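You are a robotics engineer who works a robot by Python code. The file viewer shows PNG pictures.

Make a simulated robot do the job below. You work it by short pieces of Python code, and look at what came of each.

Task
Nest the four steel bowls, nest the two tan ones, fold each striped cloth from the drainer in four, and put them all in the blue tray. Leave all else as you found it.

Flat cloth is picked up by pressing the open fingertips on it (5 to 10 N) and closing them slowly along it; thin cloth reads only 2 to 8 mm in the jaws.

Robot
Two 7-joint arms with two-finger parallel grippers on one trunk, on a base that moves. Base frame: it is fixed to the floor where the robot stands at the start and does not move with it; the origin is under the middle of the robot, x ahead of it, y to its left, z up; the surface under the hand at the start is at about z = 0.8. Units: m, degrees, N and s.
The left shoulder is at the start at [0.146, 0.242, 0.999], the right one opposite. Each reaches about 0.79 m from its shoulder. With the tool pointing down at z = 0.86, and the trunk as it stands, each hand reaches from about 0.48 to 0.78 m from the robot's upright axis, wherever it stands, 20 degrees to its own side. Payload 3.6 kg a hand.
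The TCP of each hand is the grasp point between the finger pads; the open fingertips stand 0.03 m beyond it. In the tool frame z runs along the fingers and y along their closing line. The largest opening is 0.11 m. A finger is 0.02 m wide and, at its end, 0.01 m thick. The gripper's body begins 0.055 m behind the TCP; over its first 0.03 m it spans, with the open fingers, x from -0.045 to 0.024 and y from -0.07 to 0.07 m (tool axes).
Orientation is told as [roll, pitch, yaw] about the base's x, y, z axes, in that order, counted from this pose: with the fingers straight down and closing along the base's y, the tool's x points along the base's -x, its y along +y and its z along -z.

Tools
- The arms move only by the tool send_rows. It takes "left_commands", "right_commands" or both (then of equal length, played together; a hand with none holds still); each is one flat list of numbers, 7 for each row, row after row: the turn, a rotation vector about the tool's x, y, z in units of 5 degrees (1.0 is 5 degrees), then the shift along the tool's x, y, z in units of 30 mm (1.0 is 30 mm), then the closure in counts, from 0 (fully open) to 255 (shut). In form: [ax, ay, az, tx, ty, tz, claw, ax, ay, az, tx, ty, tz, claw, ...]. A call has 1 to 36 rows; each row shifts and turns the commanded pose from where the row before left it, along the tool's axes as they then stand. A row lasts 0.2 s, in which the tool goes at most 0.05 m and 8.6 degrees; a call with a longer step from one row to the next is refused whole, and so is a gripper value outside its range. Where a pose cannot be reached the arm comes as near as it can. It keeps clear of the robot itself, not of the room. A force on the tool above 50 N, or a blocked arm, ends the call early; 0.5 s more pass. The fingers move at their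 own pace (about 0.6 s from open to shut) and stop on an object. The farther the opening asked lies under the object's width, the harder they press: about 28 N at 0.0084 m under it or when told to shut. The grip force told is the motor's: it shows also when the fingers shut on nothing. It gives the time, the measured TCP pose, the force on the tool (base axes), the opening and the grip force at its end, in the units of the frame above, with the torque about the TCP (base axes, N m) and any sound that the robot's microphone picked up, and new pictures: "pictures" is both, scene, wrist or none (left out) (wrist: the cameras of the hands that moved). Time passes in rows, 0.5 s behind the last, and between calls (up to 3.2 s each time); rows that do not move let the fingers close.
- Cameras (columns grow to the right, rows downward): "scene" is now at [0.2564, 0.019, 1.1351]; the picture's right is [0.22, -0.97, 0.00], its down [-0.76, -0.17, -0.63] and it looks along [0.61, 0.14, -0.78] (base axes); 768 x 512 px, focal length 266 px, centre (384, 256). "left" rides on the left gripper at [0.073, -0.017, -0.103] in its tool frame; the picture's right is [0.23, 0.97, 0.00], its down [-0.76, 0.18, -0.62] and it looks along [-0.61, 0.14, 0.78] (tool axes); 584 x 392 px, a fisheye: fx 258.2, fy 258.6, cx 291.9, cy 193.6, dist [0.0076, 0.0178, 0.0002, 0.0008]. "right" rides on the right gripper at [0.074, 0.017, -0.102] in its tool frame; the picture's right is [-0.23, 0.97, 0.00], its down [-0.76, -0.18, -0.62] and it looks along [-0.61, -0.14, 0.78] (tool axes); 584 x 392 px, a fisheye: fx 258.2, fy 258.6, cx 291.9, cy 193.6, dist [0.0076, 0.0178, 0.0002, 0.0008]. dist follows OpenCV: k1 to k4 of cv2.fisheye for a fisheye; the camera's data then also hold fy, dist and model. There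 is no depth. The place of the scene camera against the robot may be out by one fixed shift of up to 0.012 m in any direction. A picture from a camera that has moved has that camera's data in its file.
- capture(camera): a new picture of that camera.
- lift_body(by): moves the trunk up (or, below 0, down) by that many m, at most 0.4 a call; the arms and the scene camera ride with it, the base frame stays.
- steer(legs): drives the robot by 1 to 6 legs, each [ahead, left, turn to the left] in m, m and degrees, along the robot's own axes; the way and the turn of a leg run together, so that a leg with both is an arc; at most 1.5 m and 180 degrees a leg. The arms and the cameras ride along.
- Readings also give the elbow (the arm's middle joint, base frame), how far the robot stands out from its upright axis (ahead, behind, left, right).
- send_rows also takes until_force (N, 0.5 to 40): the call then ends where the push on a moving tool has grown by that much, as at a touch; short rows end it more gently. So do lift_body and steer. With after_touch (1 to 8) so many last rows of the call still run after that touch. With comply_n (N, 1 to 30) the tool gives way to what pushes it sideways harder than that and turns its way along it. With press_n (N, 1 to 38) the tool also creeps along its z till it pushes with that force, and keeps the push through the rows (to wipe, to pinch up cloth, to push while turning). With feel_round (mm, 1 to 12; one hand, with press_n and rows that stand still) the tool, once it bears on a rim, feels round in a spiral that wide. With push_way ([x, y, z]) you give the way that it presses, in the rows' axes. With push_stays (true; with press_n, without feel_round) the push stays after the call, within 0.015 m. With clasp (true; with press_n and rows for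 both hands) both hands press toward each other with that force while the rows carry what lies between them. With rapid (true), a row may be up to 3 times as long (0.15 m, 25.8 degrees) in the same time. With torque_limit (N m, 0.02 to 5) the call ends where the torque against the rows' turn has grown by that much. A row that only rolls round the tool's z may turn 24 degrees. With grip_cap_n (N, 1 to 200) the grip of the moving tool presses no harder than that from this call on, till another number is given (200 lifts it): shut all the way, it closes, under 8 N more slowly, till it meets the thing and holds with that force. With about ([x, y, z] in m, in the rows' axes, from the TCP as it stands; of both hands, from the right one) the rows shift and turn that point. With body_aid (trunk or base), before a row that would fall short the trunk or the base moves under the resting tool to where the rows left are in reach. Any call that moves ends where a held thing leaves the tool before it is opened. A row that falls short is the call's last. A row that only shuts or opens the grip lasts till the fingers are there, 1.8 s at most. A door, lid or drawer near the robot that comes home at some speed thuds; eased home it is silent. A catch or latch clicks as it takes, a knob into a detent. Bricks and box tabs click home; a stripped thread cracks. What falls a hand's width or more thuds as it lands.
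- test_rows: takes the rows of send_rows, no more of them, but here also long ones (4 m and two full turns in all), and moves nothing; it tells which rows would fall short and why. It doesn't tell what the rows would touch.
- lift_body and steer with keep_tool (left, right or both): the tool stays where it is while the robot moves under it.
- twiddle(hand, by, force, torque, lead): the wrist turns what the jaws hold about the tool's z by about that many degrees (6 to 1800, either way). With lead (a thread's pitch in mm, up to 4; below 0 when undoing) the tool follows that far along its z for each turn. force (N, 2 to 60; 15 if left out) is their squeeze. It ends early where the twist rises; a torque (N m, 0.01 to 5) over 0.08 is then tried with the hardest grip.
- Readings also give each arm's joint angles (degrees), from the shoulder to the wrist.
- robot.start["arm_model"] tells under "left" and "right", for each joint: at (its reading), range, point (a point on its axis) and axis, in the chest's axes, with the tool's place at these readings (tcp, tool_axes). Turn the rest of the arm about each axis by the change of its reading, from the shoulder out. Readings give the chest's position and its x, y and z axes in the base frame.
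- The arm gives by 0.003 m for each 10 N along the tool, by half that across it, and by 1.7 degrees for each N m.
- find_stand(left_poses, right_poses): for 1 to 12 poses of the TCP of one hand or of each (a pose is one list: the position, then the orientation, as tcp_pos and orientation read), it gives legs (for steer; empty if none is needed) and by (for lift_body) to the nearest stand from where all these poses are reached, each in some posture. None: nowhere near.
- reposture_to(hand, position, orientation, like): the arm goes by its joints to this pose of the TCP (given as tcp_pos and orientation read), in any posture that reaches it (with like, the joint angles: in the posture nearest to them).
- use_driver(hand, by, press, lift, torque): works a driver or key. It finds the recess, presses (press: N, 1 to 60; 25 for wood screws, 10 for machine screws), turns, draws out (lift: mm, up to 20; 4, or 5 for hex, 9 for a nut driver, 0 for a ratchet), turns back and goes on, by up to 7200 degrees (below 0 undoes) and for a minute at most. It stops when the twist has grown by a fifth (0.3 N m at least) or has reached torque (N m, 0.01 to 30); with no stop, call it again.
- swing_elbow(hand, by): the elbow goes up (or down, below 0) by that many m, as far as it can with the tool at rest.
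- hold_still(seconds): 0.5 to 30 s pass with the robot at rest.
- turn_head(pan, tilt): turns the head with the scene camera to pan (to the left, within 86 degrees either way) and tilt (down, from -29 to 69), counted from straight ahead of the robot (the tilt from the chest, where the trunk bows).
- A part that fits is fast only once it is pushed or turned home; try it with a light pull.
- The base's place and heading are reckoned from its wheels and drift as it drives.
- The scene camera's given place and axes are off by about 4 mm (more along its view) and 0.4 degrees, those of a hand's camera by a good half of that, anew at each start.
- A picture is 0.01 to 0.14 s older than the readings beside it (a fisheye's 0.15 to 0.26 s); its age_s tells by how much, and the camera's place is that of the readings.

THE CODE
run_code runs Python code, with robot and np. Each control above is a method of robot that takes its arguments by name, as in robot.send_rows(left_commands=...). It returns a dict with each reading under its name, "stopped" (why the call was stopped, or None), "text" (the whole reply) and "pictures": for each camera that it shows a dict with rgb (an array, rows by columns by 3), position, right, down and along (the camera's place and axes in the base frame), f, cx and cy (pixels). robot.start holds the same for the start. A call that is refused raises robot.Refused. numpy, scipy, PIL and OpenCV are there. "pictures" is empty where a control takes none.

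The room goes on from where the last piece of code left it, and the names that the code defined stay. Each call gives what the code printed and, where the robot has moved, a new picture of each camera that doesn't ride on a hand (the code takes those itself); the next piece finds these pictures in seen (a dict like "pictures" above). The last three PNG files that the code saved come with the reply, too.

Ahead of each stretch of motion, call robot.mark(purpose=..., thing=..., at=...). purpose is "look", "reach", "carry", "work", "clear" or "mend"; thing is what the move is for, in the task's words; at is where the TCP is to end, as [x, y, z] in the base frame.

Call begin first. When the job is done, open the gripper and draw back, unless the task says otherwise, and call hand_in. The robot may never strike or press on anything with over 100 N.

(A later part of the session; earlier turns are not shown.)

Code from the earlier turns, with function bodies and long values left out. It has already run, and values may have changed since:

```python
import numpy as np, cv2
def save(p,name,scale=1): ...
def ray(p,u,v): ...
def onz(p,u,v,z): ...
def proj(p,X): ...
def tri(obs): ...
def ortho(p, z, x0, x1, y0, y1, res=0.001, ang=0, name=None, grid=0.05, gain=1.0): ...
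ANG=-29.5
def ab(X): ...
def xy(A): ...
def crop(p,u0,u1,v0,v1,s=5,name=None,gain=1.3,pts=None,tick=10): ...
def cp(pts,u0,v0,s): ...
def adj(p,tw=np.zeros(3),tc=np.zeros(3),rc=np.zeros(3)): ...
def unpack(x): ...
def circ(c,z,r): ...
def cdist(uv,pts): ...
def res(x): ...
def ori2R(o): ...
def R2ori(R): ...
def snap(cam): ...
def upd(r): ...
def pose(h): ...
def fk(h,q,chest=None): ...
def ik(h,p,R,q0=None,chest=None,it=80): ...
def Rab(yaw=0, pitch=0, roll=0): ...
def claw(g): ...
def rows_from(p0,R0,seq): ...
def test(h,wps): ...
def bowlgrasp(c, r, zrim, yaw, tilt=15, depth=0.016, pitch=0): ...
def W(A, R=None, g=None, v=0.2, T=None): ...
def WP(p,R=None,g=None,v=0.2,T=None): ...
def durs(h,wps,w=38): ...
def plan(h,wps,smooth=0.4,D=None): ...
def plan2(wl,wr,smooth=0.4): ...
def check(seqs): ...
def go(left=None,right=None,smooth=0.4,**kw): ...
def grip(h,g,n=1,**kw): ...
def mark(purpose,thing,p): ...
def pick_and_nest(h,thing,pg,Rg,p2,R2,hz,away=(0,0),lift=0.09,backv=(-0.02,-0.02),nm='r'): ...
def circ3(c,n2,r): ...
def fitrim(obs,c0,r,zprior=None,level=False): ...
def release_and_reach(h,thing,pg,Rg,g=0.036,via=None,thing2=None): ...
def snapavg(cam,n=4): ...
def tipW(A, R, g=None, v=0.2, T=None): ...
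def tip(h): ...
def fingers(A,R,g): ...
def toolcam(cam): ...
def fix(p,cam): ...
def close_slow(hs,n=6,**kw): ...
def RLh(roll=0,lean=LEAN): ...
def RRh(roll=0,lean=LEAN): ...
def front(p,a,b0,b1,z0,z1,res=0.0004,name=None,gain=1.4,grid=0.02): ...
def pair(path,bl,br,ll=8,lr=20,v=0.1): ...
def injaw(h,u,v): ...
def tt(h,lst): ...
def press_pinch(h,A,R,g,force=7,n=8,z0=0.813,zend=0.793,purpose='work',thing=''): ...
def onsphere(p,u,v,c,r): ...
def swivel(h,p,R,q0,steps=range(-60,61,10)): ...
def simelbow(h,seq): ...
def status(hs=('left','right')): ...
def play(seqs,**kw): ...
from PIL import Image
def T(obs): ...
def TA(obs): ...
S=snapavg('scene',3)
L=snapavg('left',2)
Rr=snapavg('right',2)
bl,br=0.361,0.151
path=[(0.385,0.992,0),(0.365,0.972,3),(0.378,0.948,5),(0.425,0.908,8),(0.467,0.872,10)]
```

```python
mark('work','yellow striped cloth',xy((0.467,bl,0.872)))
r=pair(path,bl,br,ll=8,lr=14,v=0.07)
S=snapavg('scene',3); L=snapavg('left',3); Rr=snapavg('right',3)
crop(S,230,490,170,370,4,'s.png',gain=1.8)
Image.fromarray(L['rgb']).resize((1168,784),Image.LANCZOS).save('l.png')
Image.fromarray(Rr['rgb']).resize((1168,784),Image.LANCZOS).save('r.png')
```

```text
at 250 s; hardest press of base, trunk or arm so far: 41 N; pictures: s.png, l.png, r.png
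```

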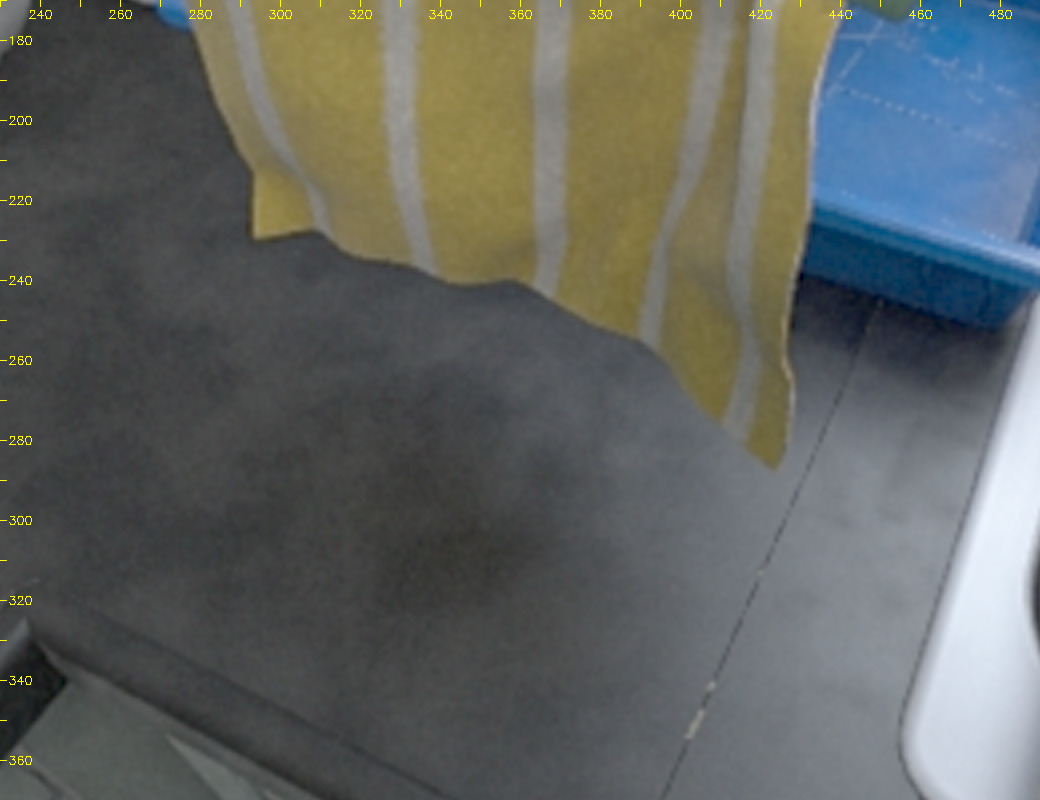

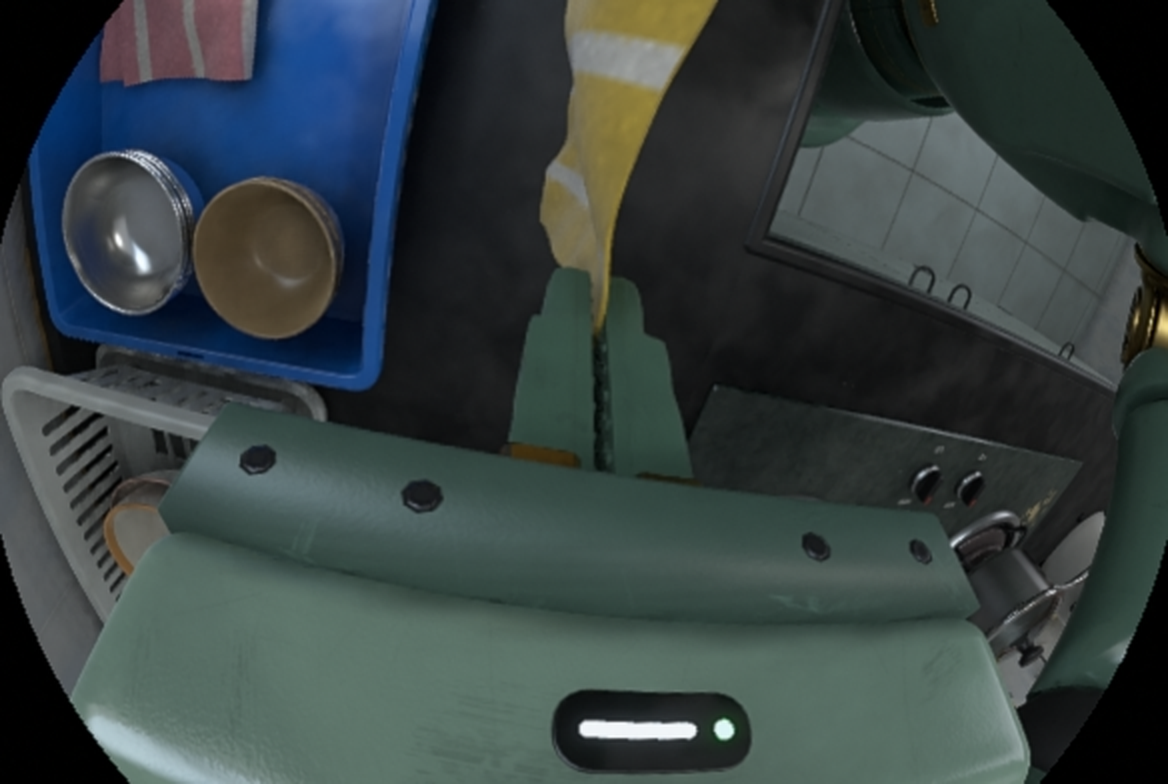

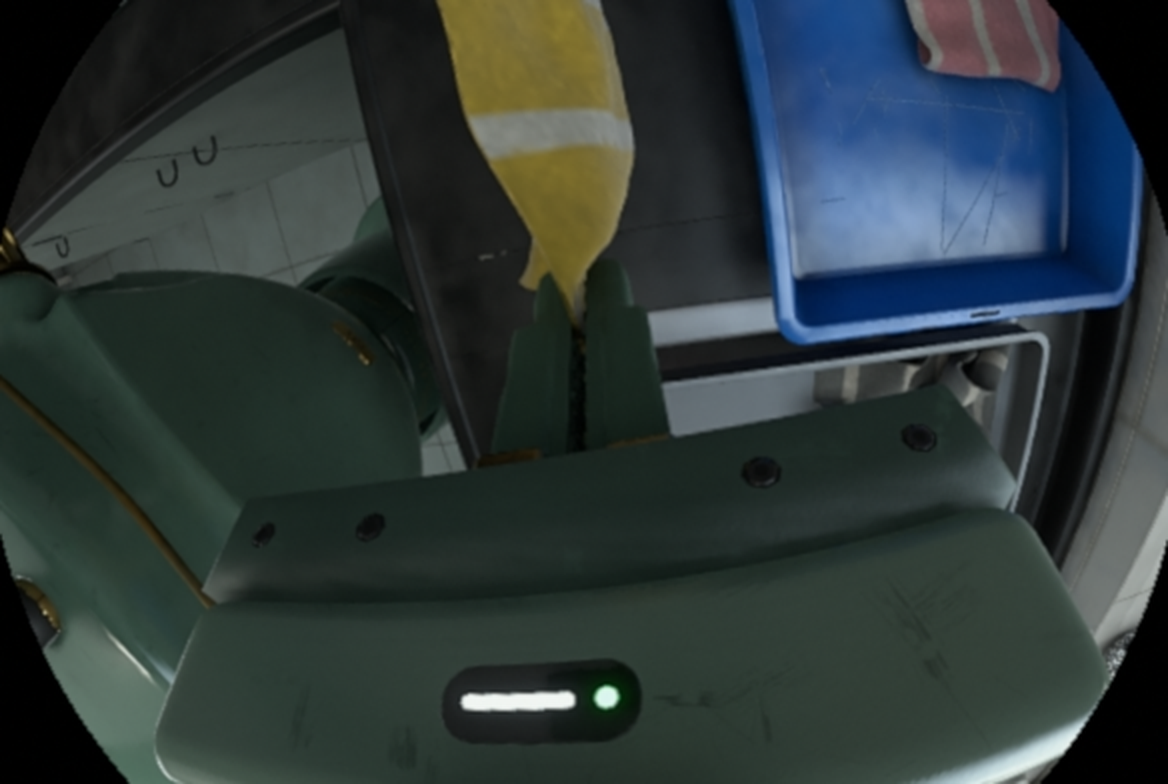

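```python
wl,wr=pair(path,bl,br,ll=8,lr=14,v=0.07)
mark('work','yellow striped cloth',xy((0.467,bl,0.872)))
r=go(left=wl,right=wr)
S=snapavg('scene',3); L=snapavg('left',3); Rr=snapavg('right',3)
crop(S,230,490,170,370,4,'s.png',gain=1.8)
Image.fromarray(L['rgb']).resize((1168,784),Image.LANCZOS).save('l.png')
Image.fromarray(Rr['rgb']).resize((1168,784),Image.LANCZOS).save('r.png')
```

```text
left tips [0.4667 0.3606 0.8712] ori [-10.0, 7.8, 58.8] F [-0.2, -0.1, 0.1] gap 0.0021 grip 20.0 q [124.6, 31.2, -92.1, 96.6, -106.6, 97.1, -84.5] elbow [0.1796 0.5373 1.0622]
right tips [0.4666 0.1514 0.8714] ori [10.3, 13.8, -117.0] F [-0.4, 0.4, -0.4] gap 0.0019 grip 28.2 q [135.3, 38.4, -97.5, 129.4, -113.2, 91.6, 2.3] elbow [ 0.5402 -0.1691  1.1019]
  rows 19 err [-0.0004 -0.0003 -0.0008] 0.3 chest [0.129, -0.0, 1.0034]
  rows 19 err [-0.0001  0.0006 -0.0006] 0.0 chest [0.129, -0.0, 1.0034]
at 255 s; hardest press of base, trunk or arm so far: 41 N; pictures: scene, s.png, l.png, r.png
```

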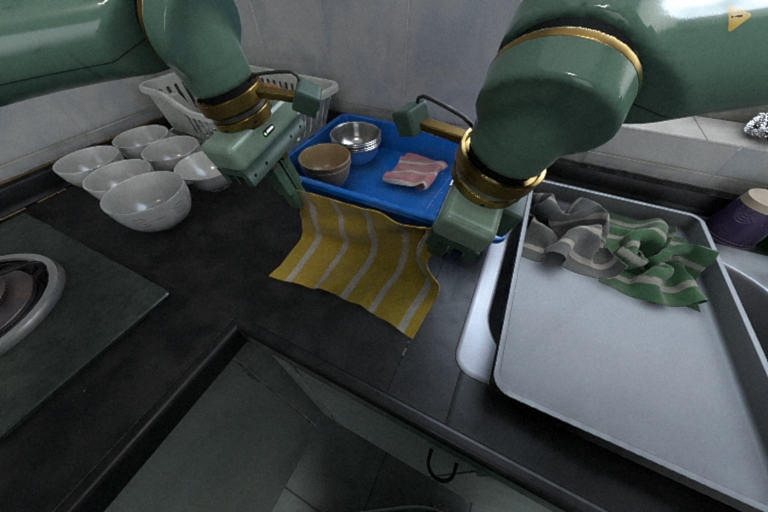

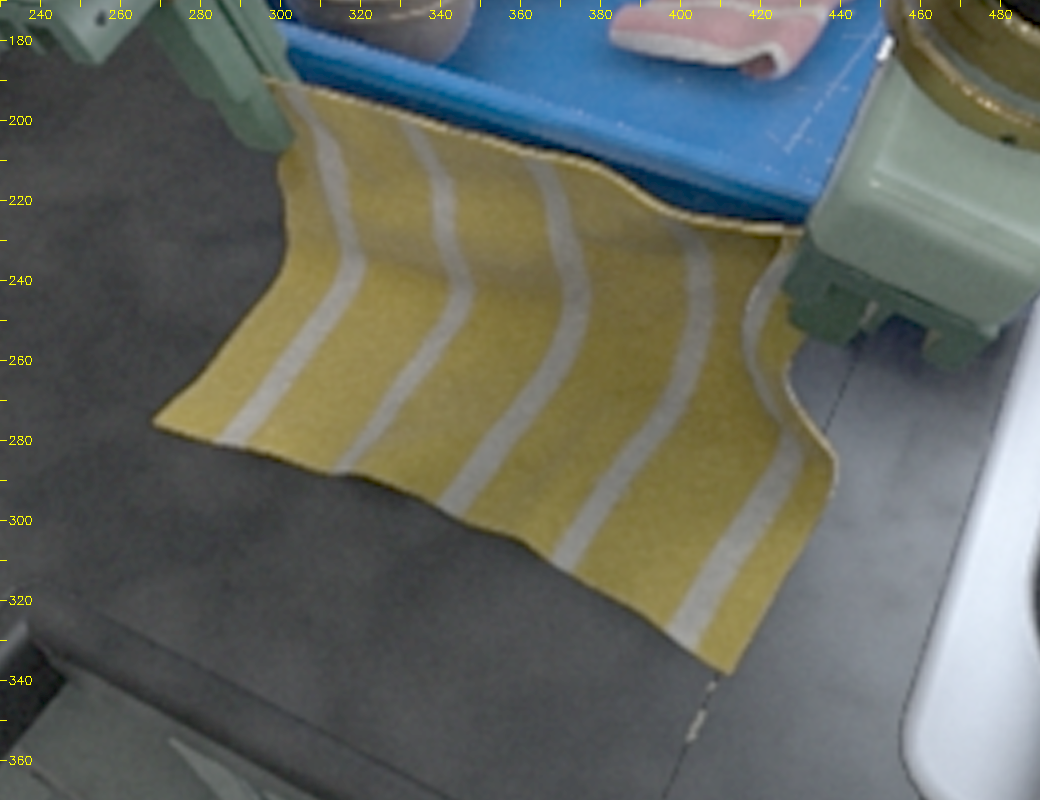

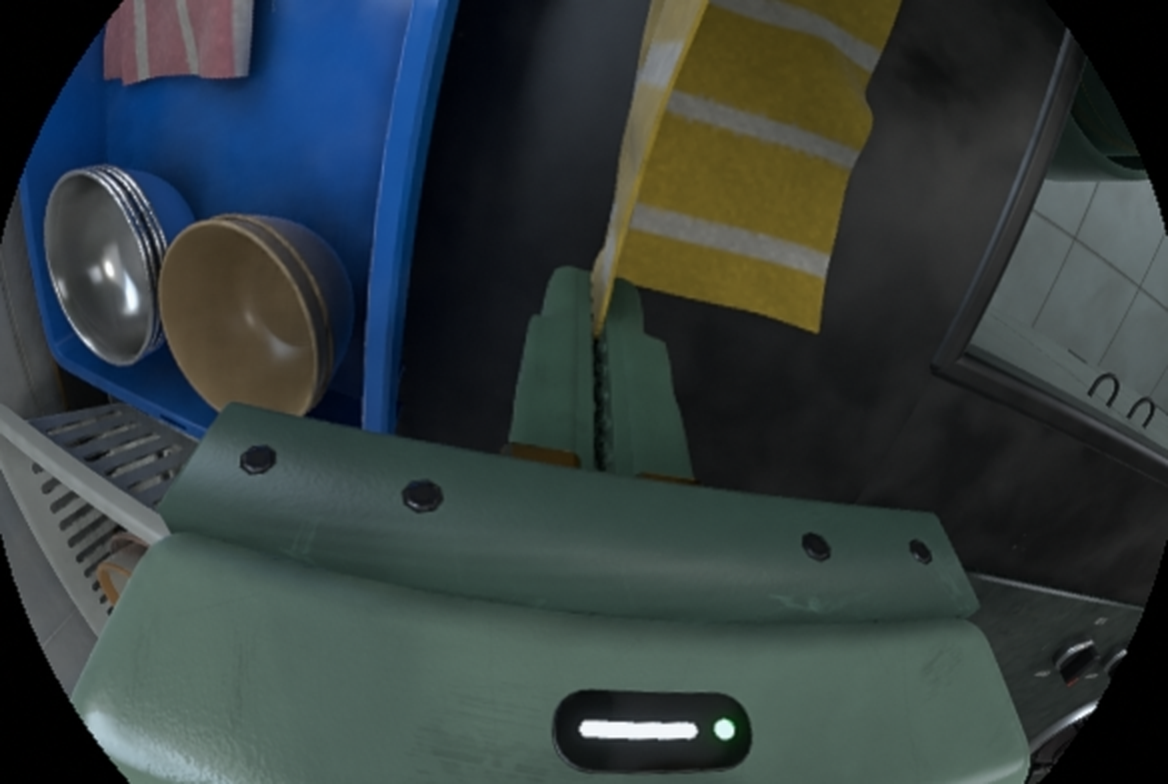

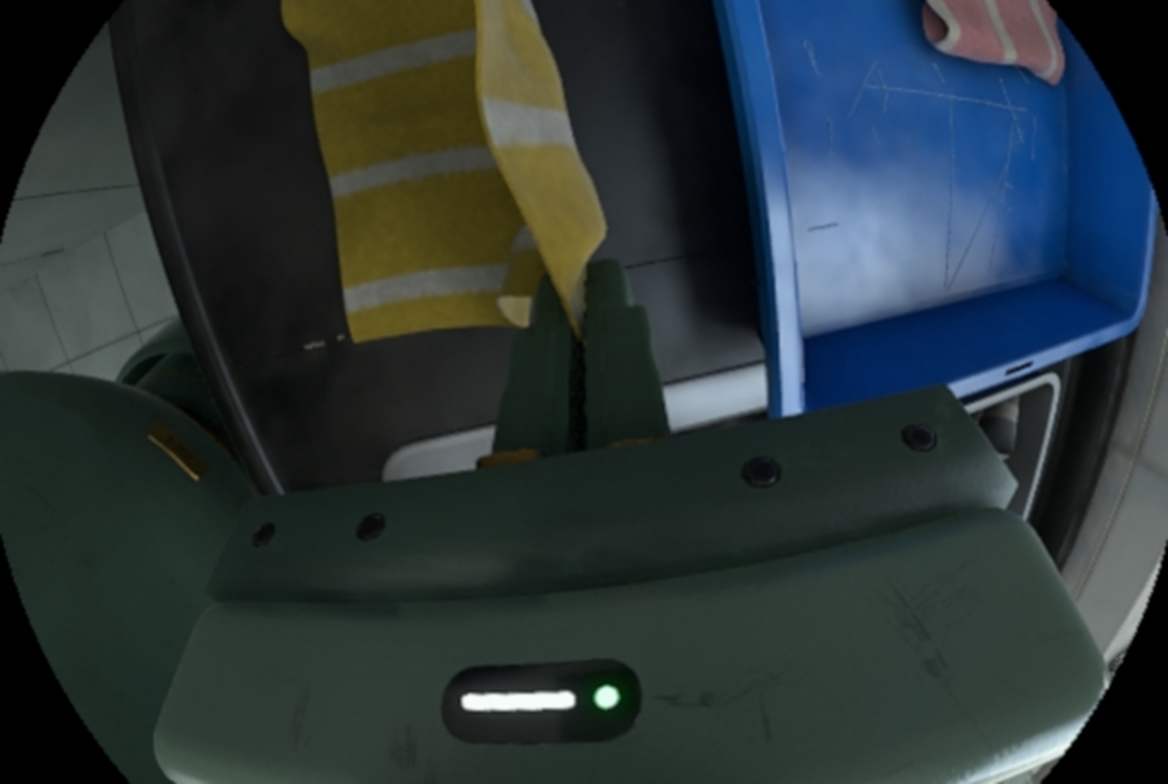

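```python
for nm,p,u,v in (('L',L,409.5,166),('R',Rr,176.5,171),('S-L',S,268,275.5),('S-R',S,413,338.5),('Lmid',L,436,60),('Rmid',Rr,155,40),('Redge',Rr,248,162),('Ledge',L,308,139)):
    print(nm,np.round(ab(onz(p,u,v,0.802)),4))
TA([(S,268,275.5),(L,409.5,166)]);TA([(S,413,338.5),(Rr,176.5,171)])
```

```text
L [0.3691 0.3692 0.802 ]
R [0.3651 0.1422 0.802 ]
S-L [0.3663 0.3764 0.802 ]
S-R [0.3635 0.1388 0.802 ]
Lmid [0.3798 0.2761 0.802 ]
Rmid [0.3811 0.2576 0.802 ]
Redge [0.4302 0.1321 0.802 ]
Ledge [0.4618 0.3721 0.802 ]
[0.3671 0.3722 0.8025] [[2.4, 0.4], [0.8, 3.8]]
[0.3643 0.1403 0.799 ] [[-1.0, -0.1], [0.8, 1.2]]
at 255 s; hardest press of base, trunk or arm so far: 41 N; pictures: none, as the robot has not moved
```

```python
bl,br=0.360,0.153
wl,wr=pair([(0.441,0.860,12),(0.417,0.835,15),(0.401,0.816,15)],bl,br,ll=8,lr=14,v=0.06)
mark('work','yellow striped cloth',xy((0.401,bl,0.816)))
r=go(left=wl,right=wr)
S=snapavg('scene',3); L=snapavg('left',3); Rr=snapavg('right',3)
crop(S,230,490,170,370,4,'s.png',gain=1.8)
crop(L,200,420,0,220,4,'l.png',gain=1.8)
crop(Rr,170,390,0,220,4,'r.png',gain=1.8)
```

```text
left tips [0.4011 0.3603 0.8163] ori [-15.0, 7.4, 58.4] F [0.0, -0.3, 0.5] gap 0.0021 grip 20.7 q [118.1, 44.5, -92.4, 119.4, -115.1, 87.8, -70.8] elbow [0.1213 0.574  1.0261]
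right tips [0.4004 0.1528 0.8167] ori [15.2, 13.4, -116.0] F [0.2, 0.1, -0.4] gap 0.0019 grip 27.9 q [131.0, 26.4, -100.9, 140.5, -128.2, 93.7, 25.5] elbow [ 0.5431 -0.1006  1.092 ]
  rows 10 err [0.0003 0.     0.0003] 0.4 chest [0.1289, 0.0002, 1.0034]
  rows 10 err [-0.0005  0.0002  0.0008] 0.3 chest [0.1289, 0.0002, 1.0034]
at 257 s; hardest press of base, trunk or arm so far: 41 N; pictures: scene, s.png, l.png, r.png
```

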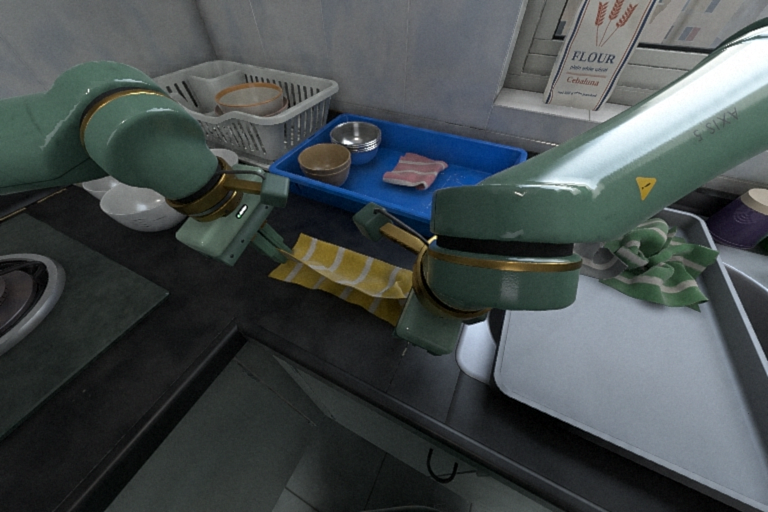

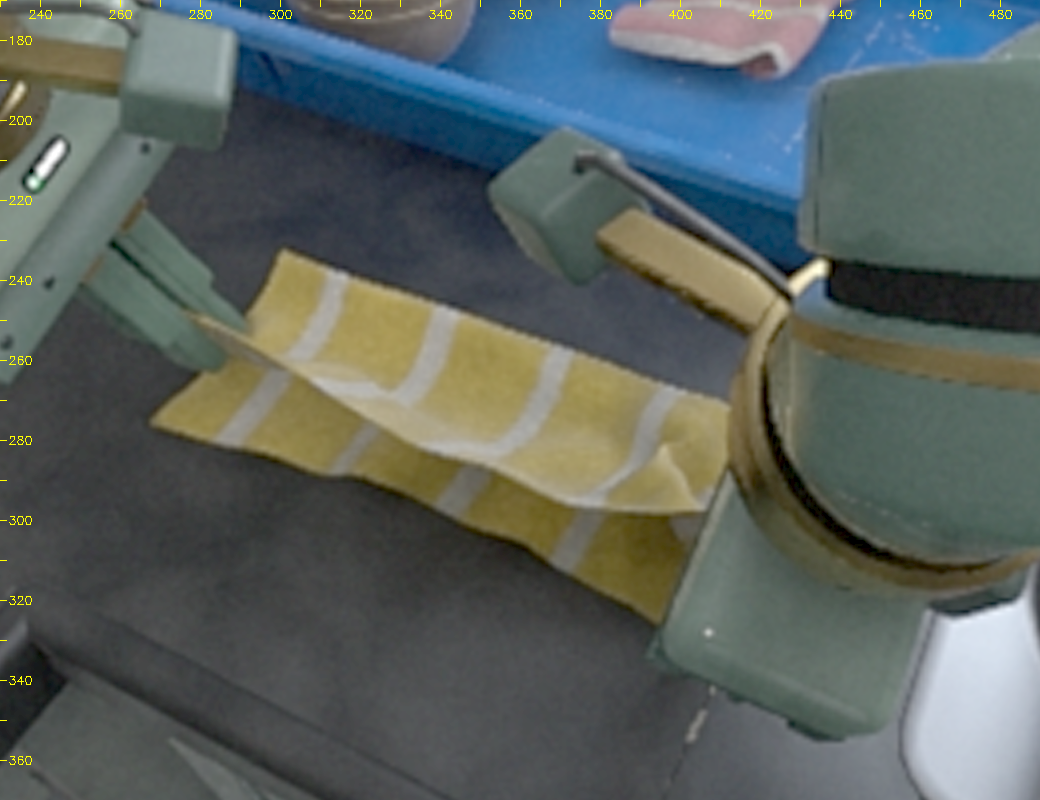

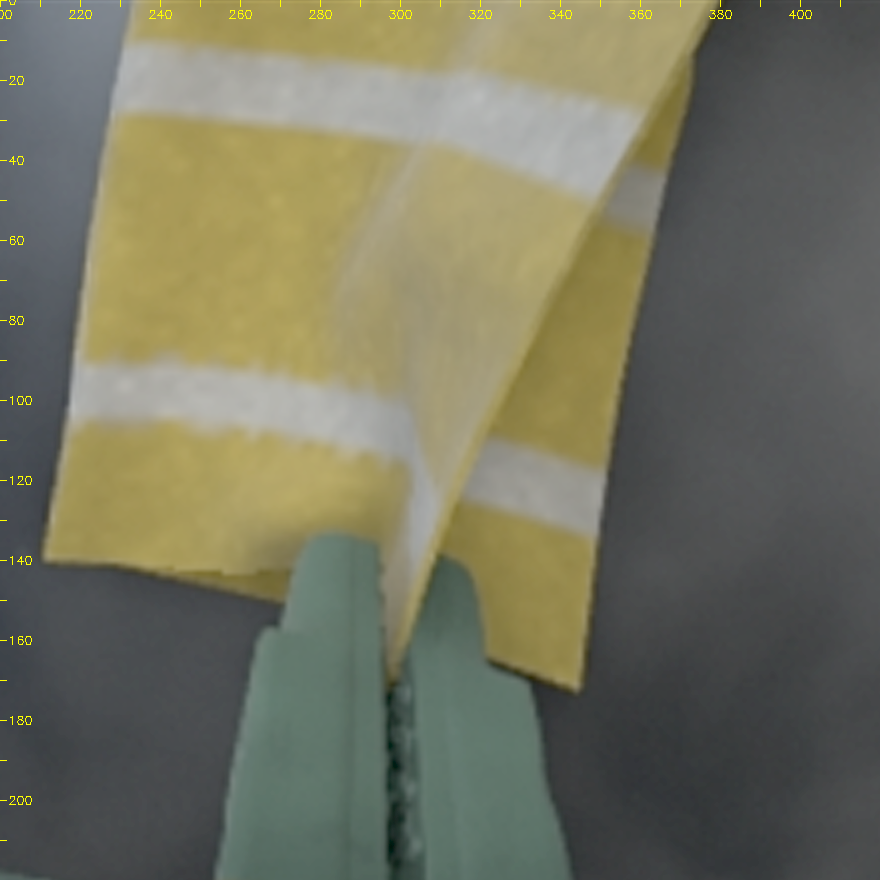

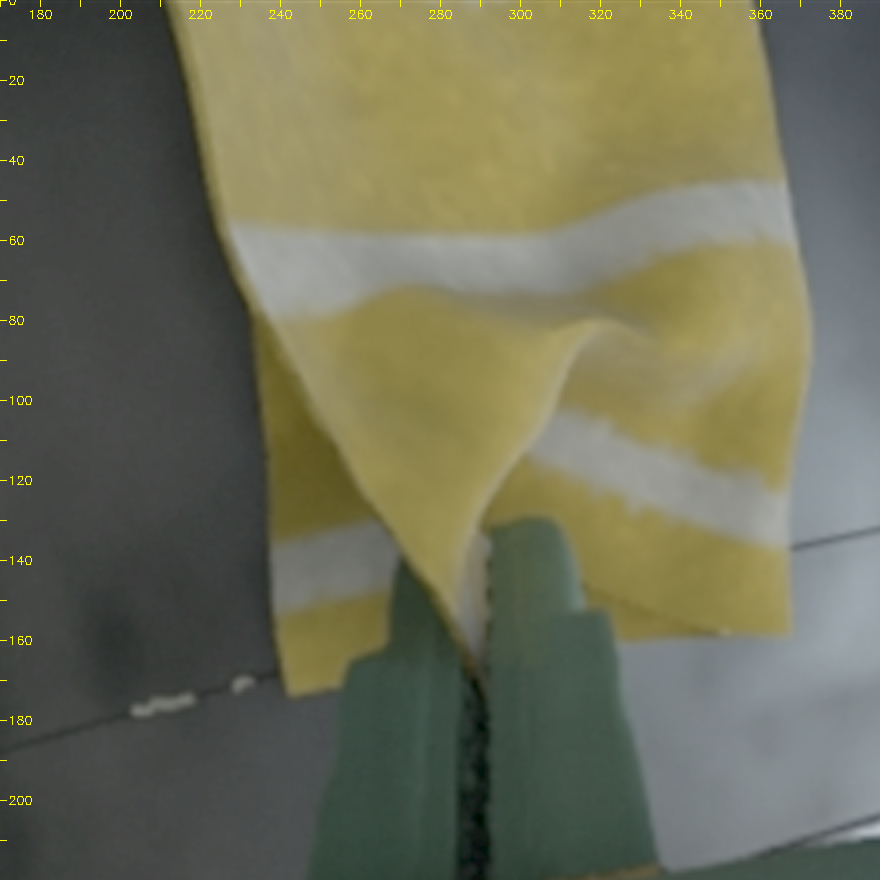

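```python
mark('clear','yellow striped cloth',xy((0.41,0.41,0.97)))
wl=[tipW((0.401,bl,0.816),RLh(15,8),0.02,T=0.4),tipW((0.371,bl+0.002,0.832),RLh(15,8),0.02,T=0.6),tipW((0.365,bl+0.012,0.875),RLh(10,14),0.025,T=0.5),tipW((0.41,0.42,0.975),Rab(90,-50),0.03,T=1.6)]
wr=[tipW((0.401,br,0.816),RRh(15,14),0.02,T=0.4),tipW((0.371,br-0.002,0.832),RRh(15,14),0.02,T=0.6),tipW((0.365,br,0.875),RRh(10,12),0.025,T=0.5),tipW((0.415,0.235,0.915),Rab(-15,0),0.06,T=1.6)]
r=go(left=wl,right=wr)
S=snapavg('scene',3); Rr=snapavg('right',3)
crop(S,230,490,170,370,4,'s.png',gain=1.8)
Image.fromarray(Rr['rgb']).resize((1168,784),Image.LANCZOS).save('r.png')
ortho(Rr,0.804,0.32,0.52,0.10,0.42,res=0.0004,ang=ANG,name='o.png',gain=1.5)
```

```text
left tips [0.409  0.4212 0.9752] ori [-0.2, 50.1, 60.5] F [-0.1, -0.3, 0.3] gap 0.0283 grip 0.0 q [120.8, 42.5, -83.7, 72.9, -77.5, 121.1, -119.2] elbow [0.1289 0.5682 1.043 ]
right tips [0.4143 0.235  0.9148] ori [0.2, -0.2, -44.2] F [-0.2, 0.1, -0.1] gap 0.0596 grip 0.1 q [139.8, 13.1, -96.7, 100.1, -94.8, 103.4, -83.9] elbow [ 0.5055 -0.0407  1.144 ]
  rows 20 err [-0.0004  0.0016  0.0001] 0.2 chest [0.1289, 0.0002, 1.0034]
  rows 20 err [-0.0008  0.0003 -0.0002] 0.4 chest [0.1289, 0.0002, 1.0034]
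at 262 s; hardest press of base, trunk or arm so far: 41 N; pictures: scene, s.png, r.png, o.png
```

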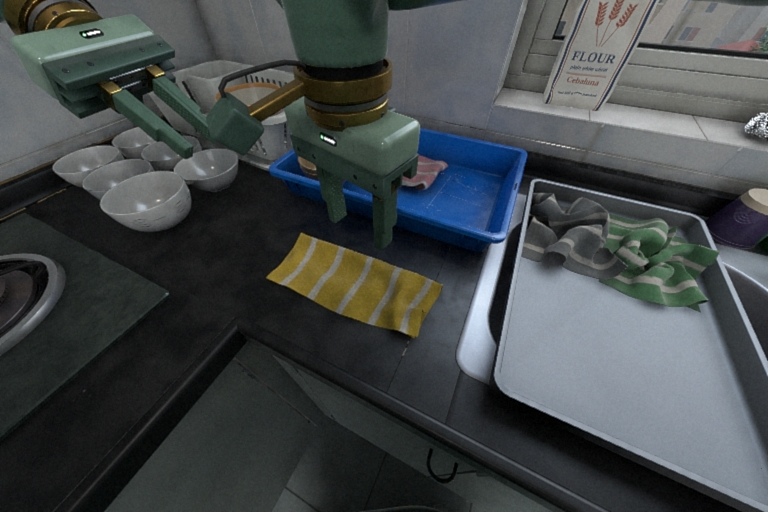

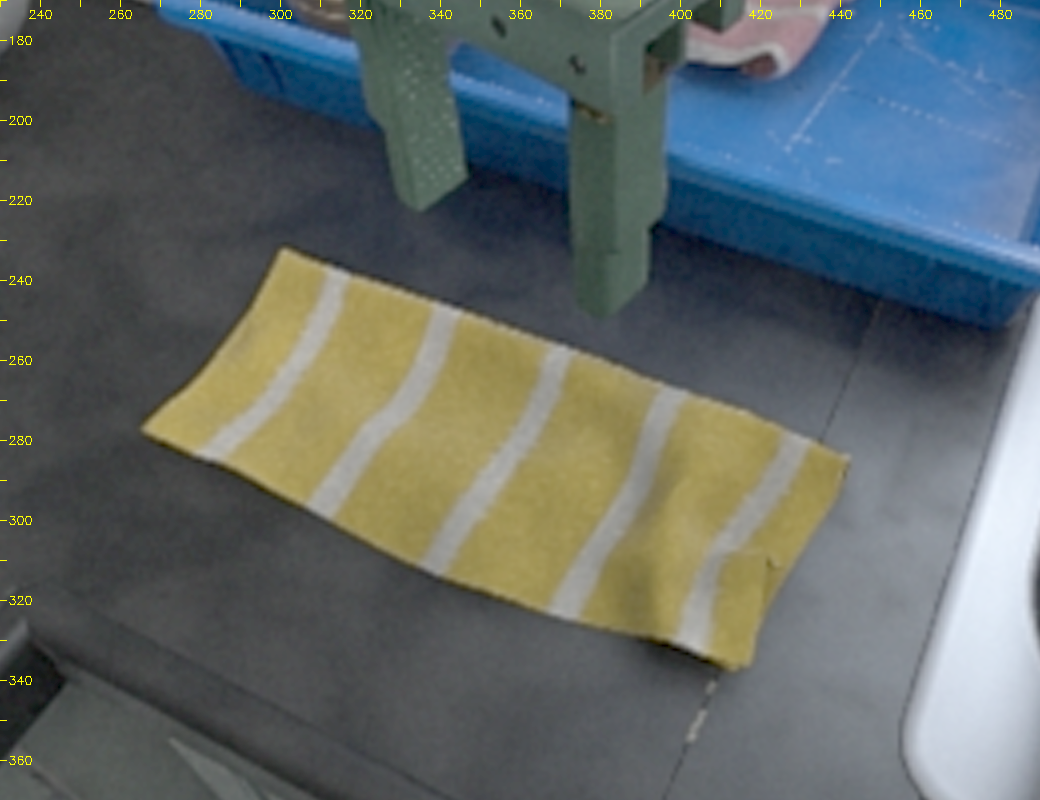

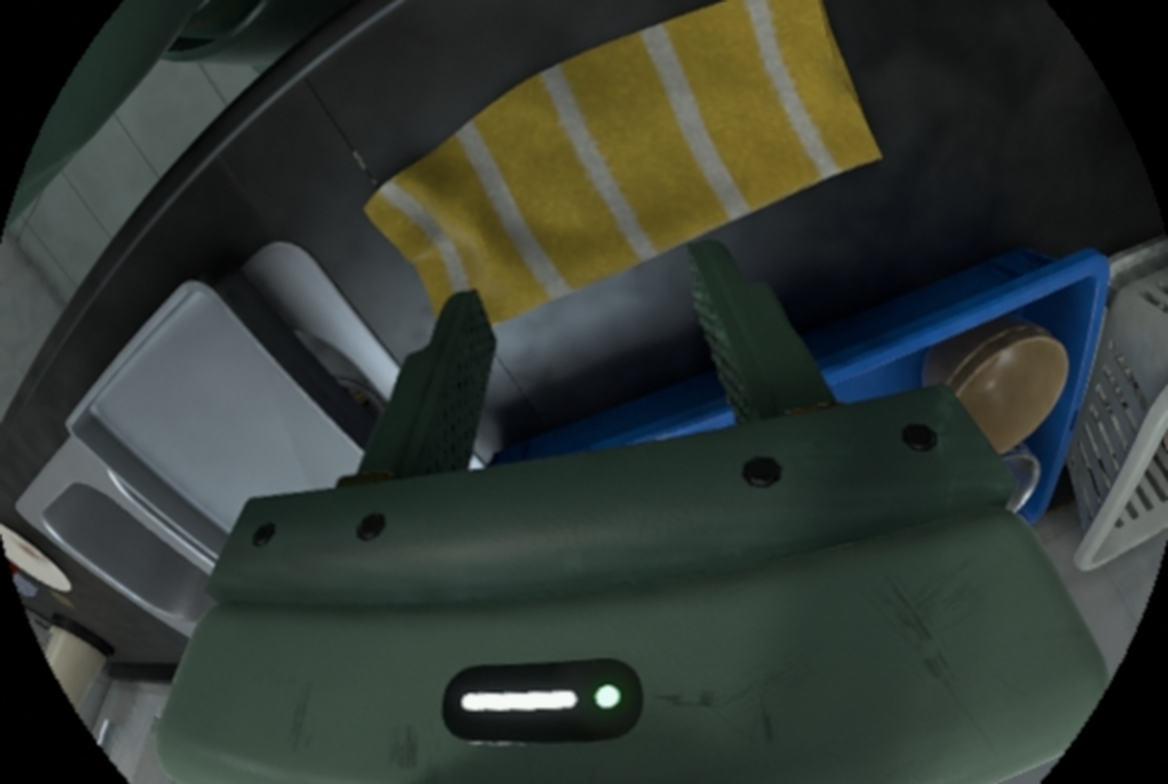

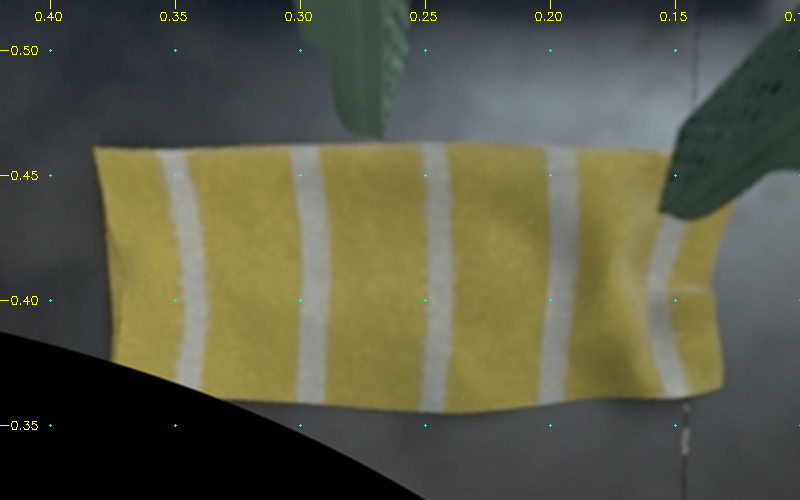

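```python
import dis,io
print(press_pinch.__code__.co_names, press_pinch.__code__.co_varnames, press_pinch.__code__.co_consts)
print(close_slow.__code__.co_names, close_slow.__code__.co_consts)
for ro in (38,-38): print(ro,np.round(ab(Rab(-90,0,ro)[:,2]),3))
print(tt('right',[((0.41,0.252,0.81),Rab(0)),((0.41,0.252,0.93),Rab(0)),((0.5,0.22,0.98),Rab(-30,0,5)),((0.70,0.16,0.97),Rab(-88,0,25)),((0.77,0.156,0.915),Rab(-90,0,35)),((0.688,0.156,0.824),Rab(-90,0,38))]))
```

```text
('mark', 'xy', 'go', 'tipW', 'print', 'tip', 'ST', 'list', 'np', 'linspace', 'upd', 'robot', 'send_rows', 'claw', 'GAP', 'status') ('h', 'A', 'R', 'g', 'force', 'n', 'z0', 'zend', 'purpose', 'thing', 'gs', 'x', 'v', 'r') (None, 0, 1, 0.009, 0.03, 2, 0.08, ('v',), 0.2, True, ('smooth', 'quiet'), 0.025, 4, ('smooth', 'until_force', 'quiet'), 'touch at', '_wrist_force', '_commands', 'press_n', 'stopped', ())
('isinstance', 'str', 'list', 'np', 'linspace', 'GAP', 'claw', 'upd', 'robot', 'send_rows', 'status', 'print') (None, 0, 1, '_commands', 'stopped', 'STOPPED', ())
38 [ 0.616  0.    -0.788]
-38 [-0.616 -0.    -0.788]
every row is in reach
at 262 s; hardest press of base, trunk or arm so far: 41 N; pictures: scene
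```

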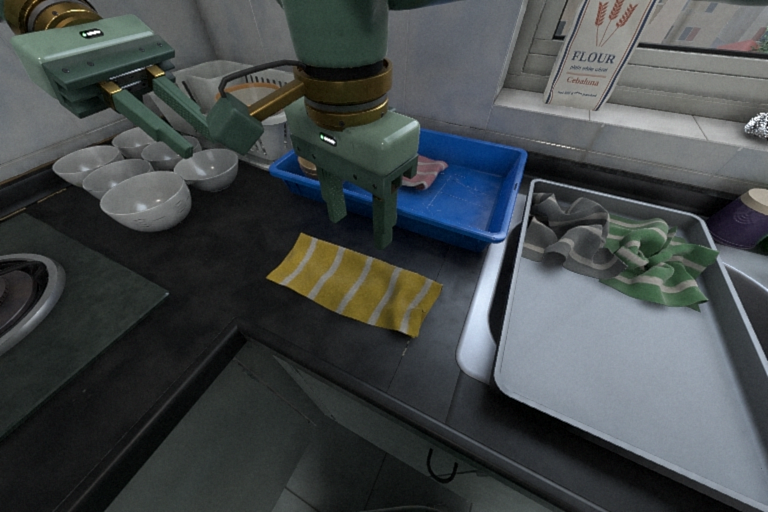

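```python
press_pinch('right',(0.411,0.252),Rab(0),0.06,force=7,n=8,z0=0.815,zend=0.793,purpose='reach',thing='yellow striped cloth')
mark('work','yellow striped cloth',xy((0.411,0.252,0.935)))
r=go(right=[tipW((0.411,0.252,0.86),Rab(0),None,v=0.06),tipW((0.411,0.252,0.935),Rab(0),None,v=0.08)])
S=snapavg('scene',3); Rr=snapavg('right',3); L=snapavg('left',2)
crop(S,250,450,120,330,5,'s.png',gain=1.8)
crop(Rr,170,410,0,220,4,'r.png',gain=1.8)
crop(L,170,410,0,220,4,'l.png',gain=1.8)
```

```text
STOPPED stopped in row 5 (right hand): the force on the tool changed by as much as was asked; the commanded pose now lies on the row's line, as far along as the tool got
touch at [0.4111 0.2525 0.8029] [-0.6, 0.1, 1.9]
None
right tips [0.4109 0.2527 0.8027] ori [0.1, -0.1, -29.7] F [-0.2, 0.5, 6.1] gap 0.0105 grip 20.6 q [128.0, 9.2, -103.3, 101.9, -102.5, 91.5, -88.5] elbow [ 0.5191 -0.0097  1.0821]
[0.4109 0.2527 0.8027]
right tips [0.4107 0.2528 0.932 ] ori [-0.5, -0.1, -29.2] F [-0.3, -0.1, -0.6] gap 0.0082 grip 21.5 q [141.9, 9.2, -97.0, 94.0, -92.9, 105.5, -102.1] elbow [ 0.4916 -0.0241  1.155 ]
  rows 12 err [ 0.0002  0.0011 -0.003 ] 0.6 chest [0.1289, 0.0003, 1.0034]
at 273 s; hardest press of base, trunk or arm so far: 41 N; pictures: scene, s.png, r.png, l.png
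```

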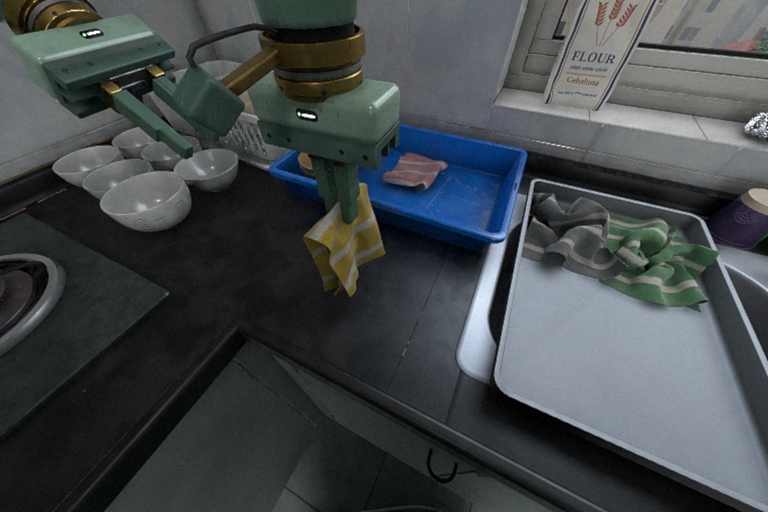

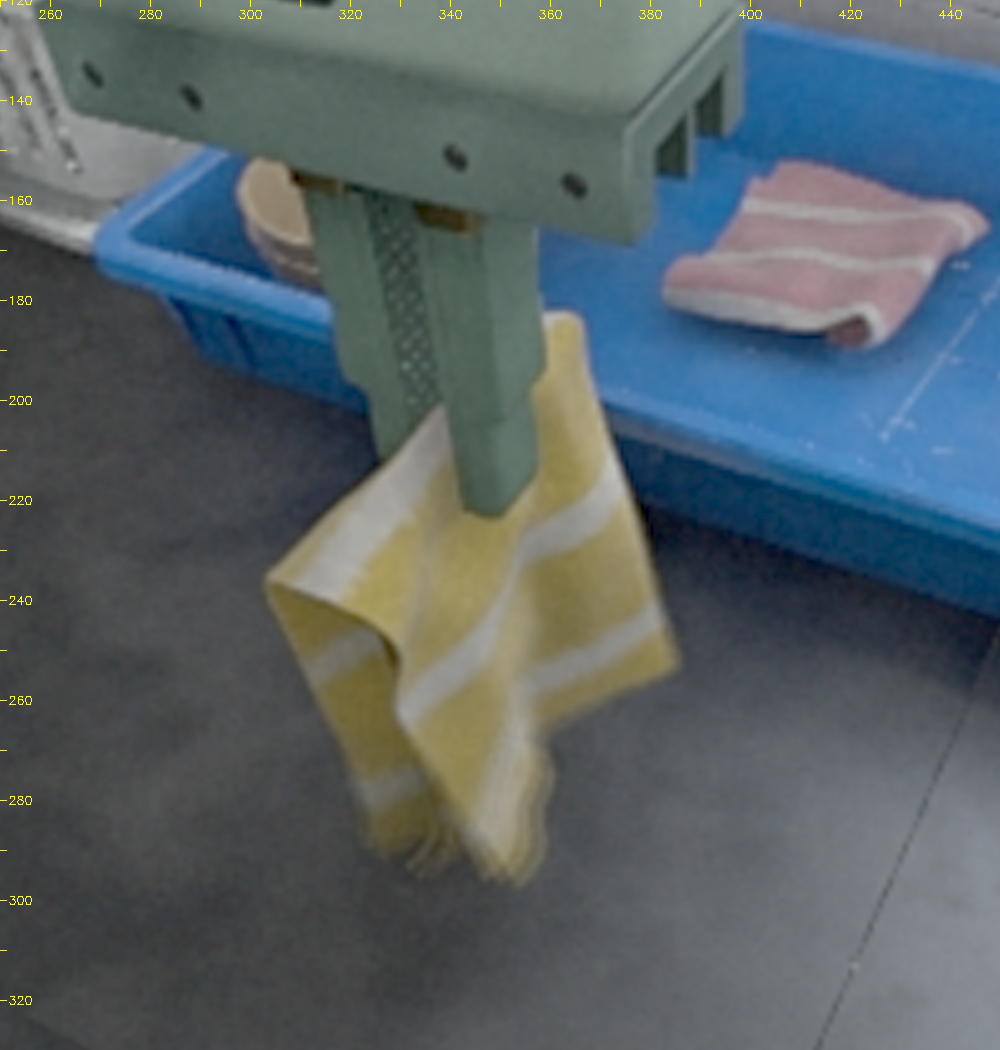

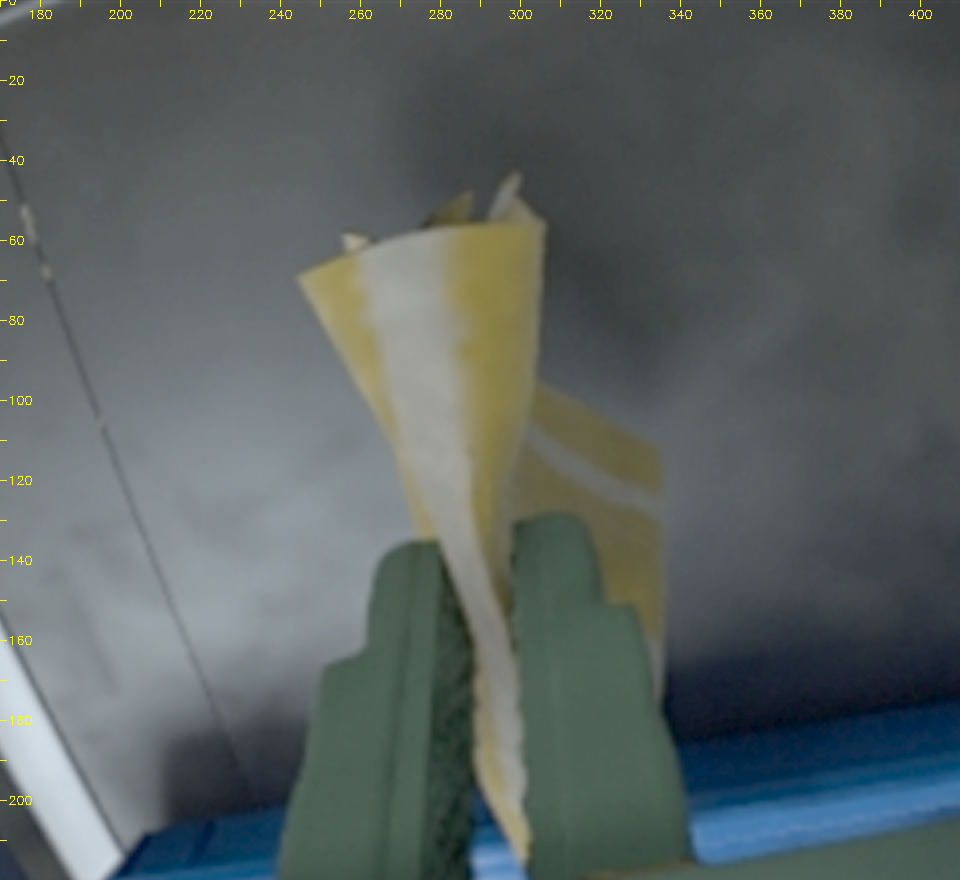

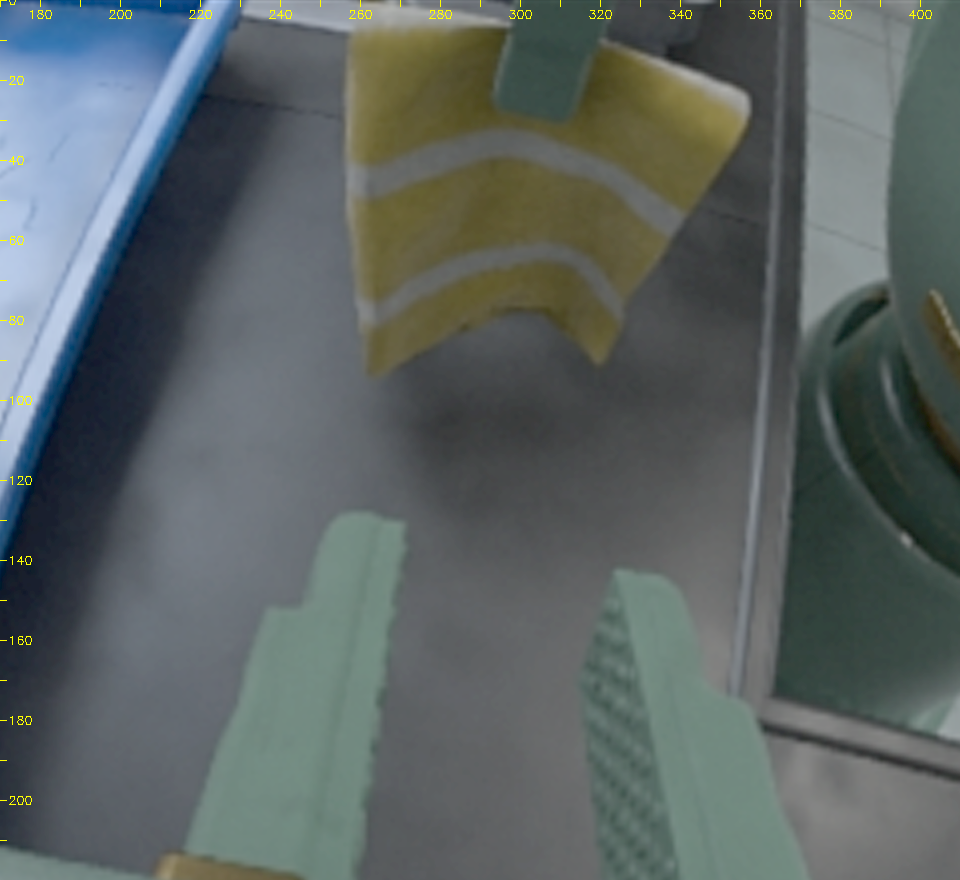

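```python
TA([(S,322,289),(L,320,91)])
mark('carry','yellow striped cloth',xy((0.675,0.156,0.824)))
r=go(right=[tipW((0.435,0.243,0.982),Rab(-8,0,0),None,T=0.9),tipW((0.60,0.19,0.985),Rab(-55,0,12),None,T=1.6),tipW((0.735,0.158,0.96),Rab(-88,0,24),None,T=1.4),tipW((0.754,0.156,0.922),Rab(-90,0,28),None,T=0.9)])
S=snapavg('scene',2); Rr=snapavg('right',2)
crop(S,380,560,60,240,5,'s.png',gain=1.6)
Image.fromarray(Rr['rgb']).resize((1168,784),Image.LANCZOS).save('r.png')
```

```text
[0.368  0.271  0.8305] [[1.5, -1.0], [1.3, 1.2]]
right tips [0.7542 0.1551 0.9209] ori [28.0, 0.3, -119.7] F [-0.3, 0.6, 0.2] gap 0.0032 grip 28.3 q [137.3, 27.3, -112.2, 74.9, -120.7, 95.0, -43.3] elbow [ 0.5355 -0.1118  1.116 ]
  rows 26 err [-0.0003 -0.0009 -0.0011] 0.4 chest [0.129, 0.0002, 1.0034]
at 278 s; hardest press of base, trunk or arm so far: 41 N; pictures: scene, s.png, r.png
```

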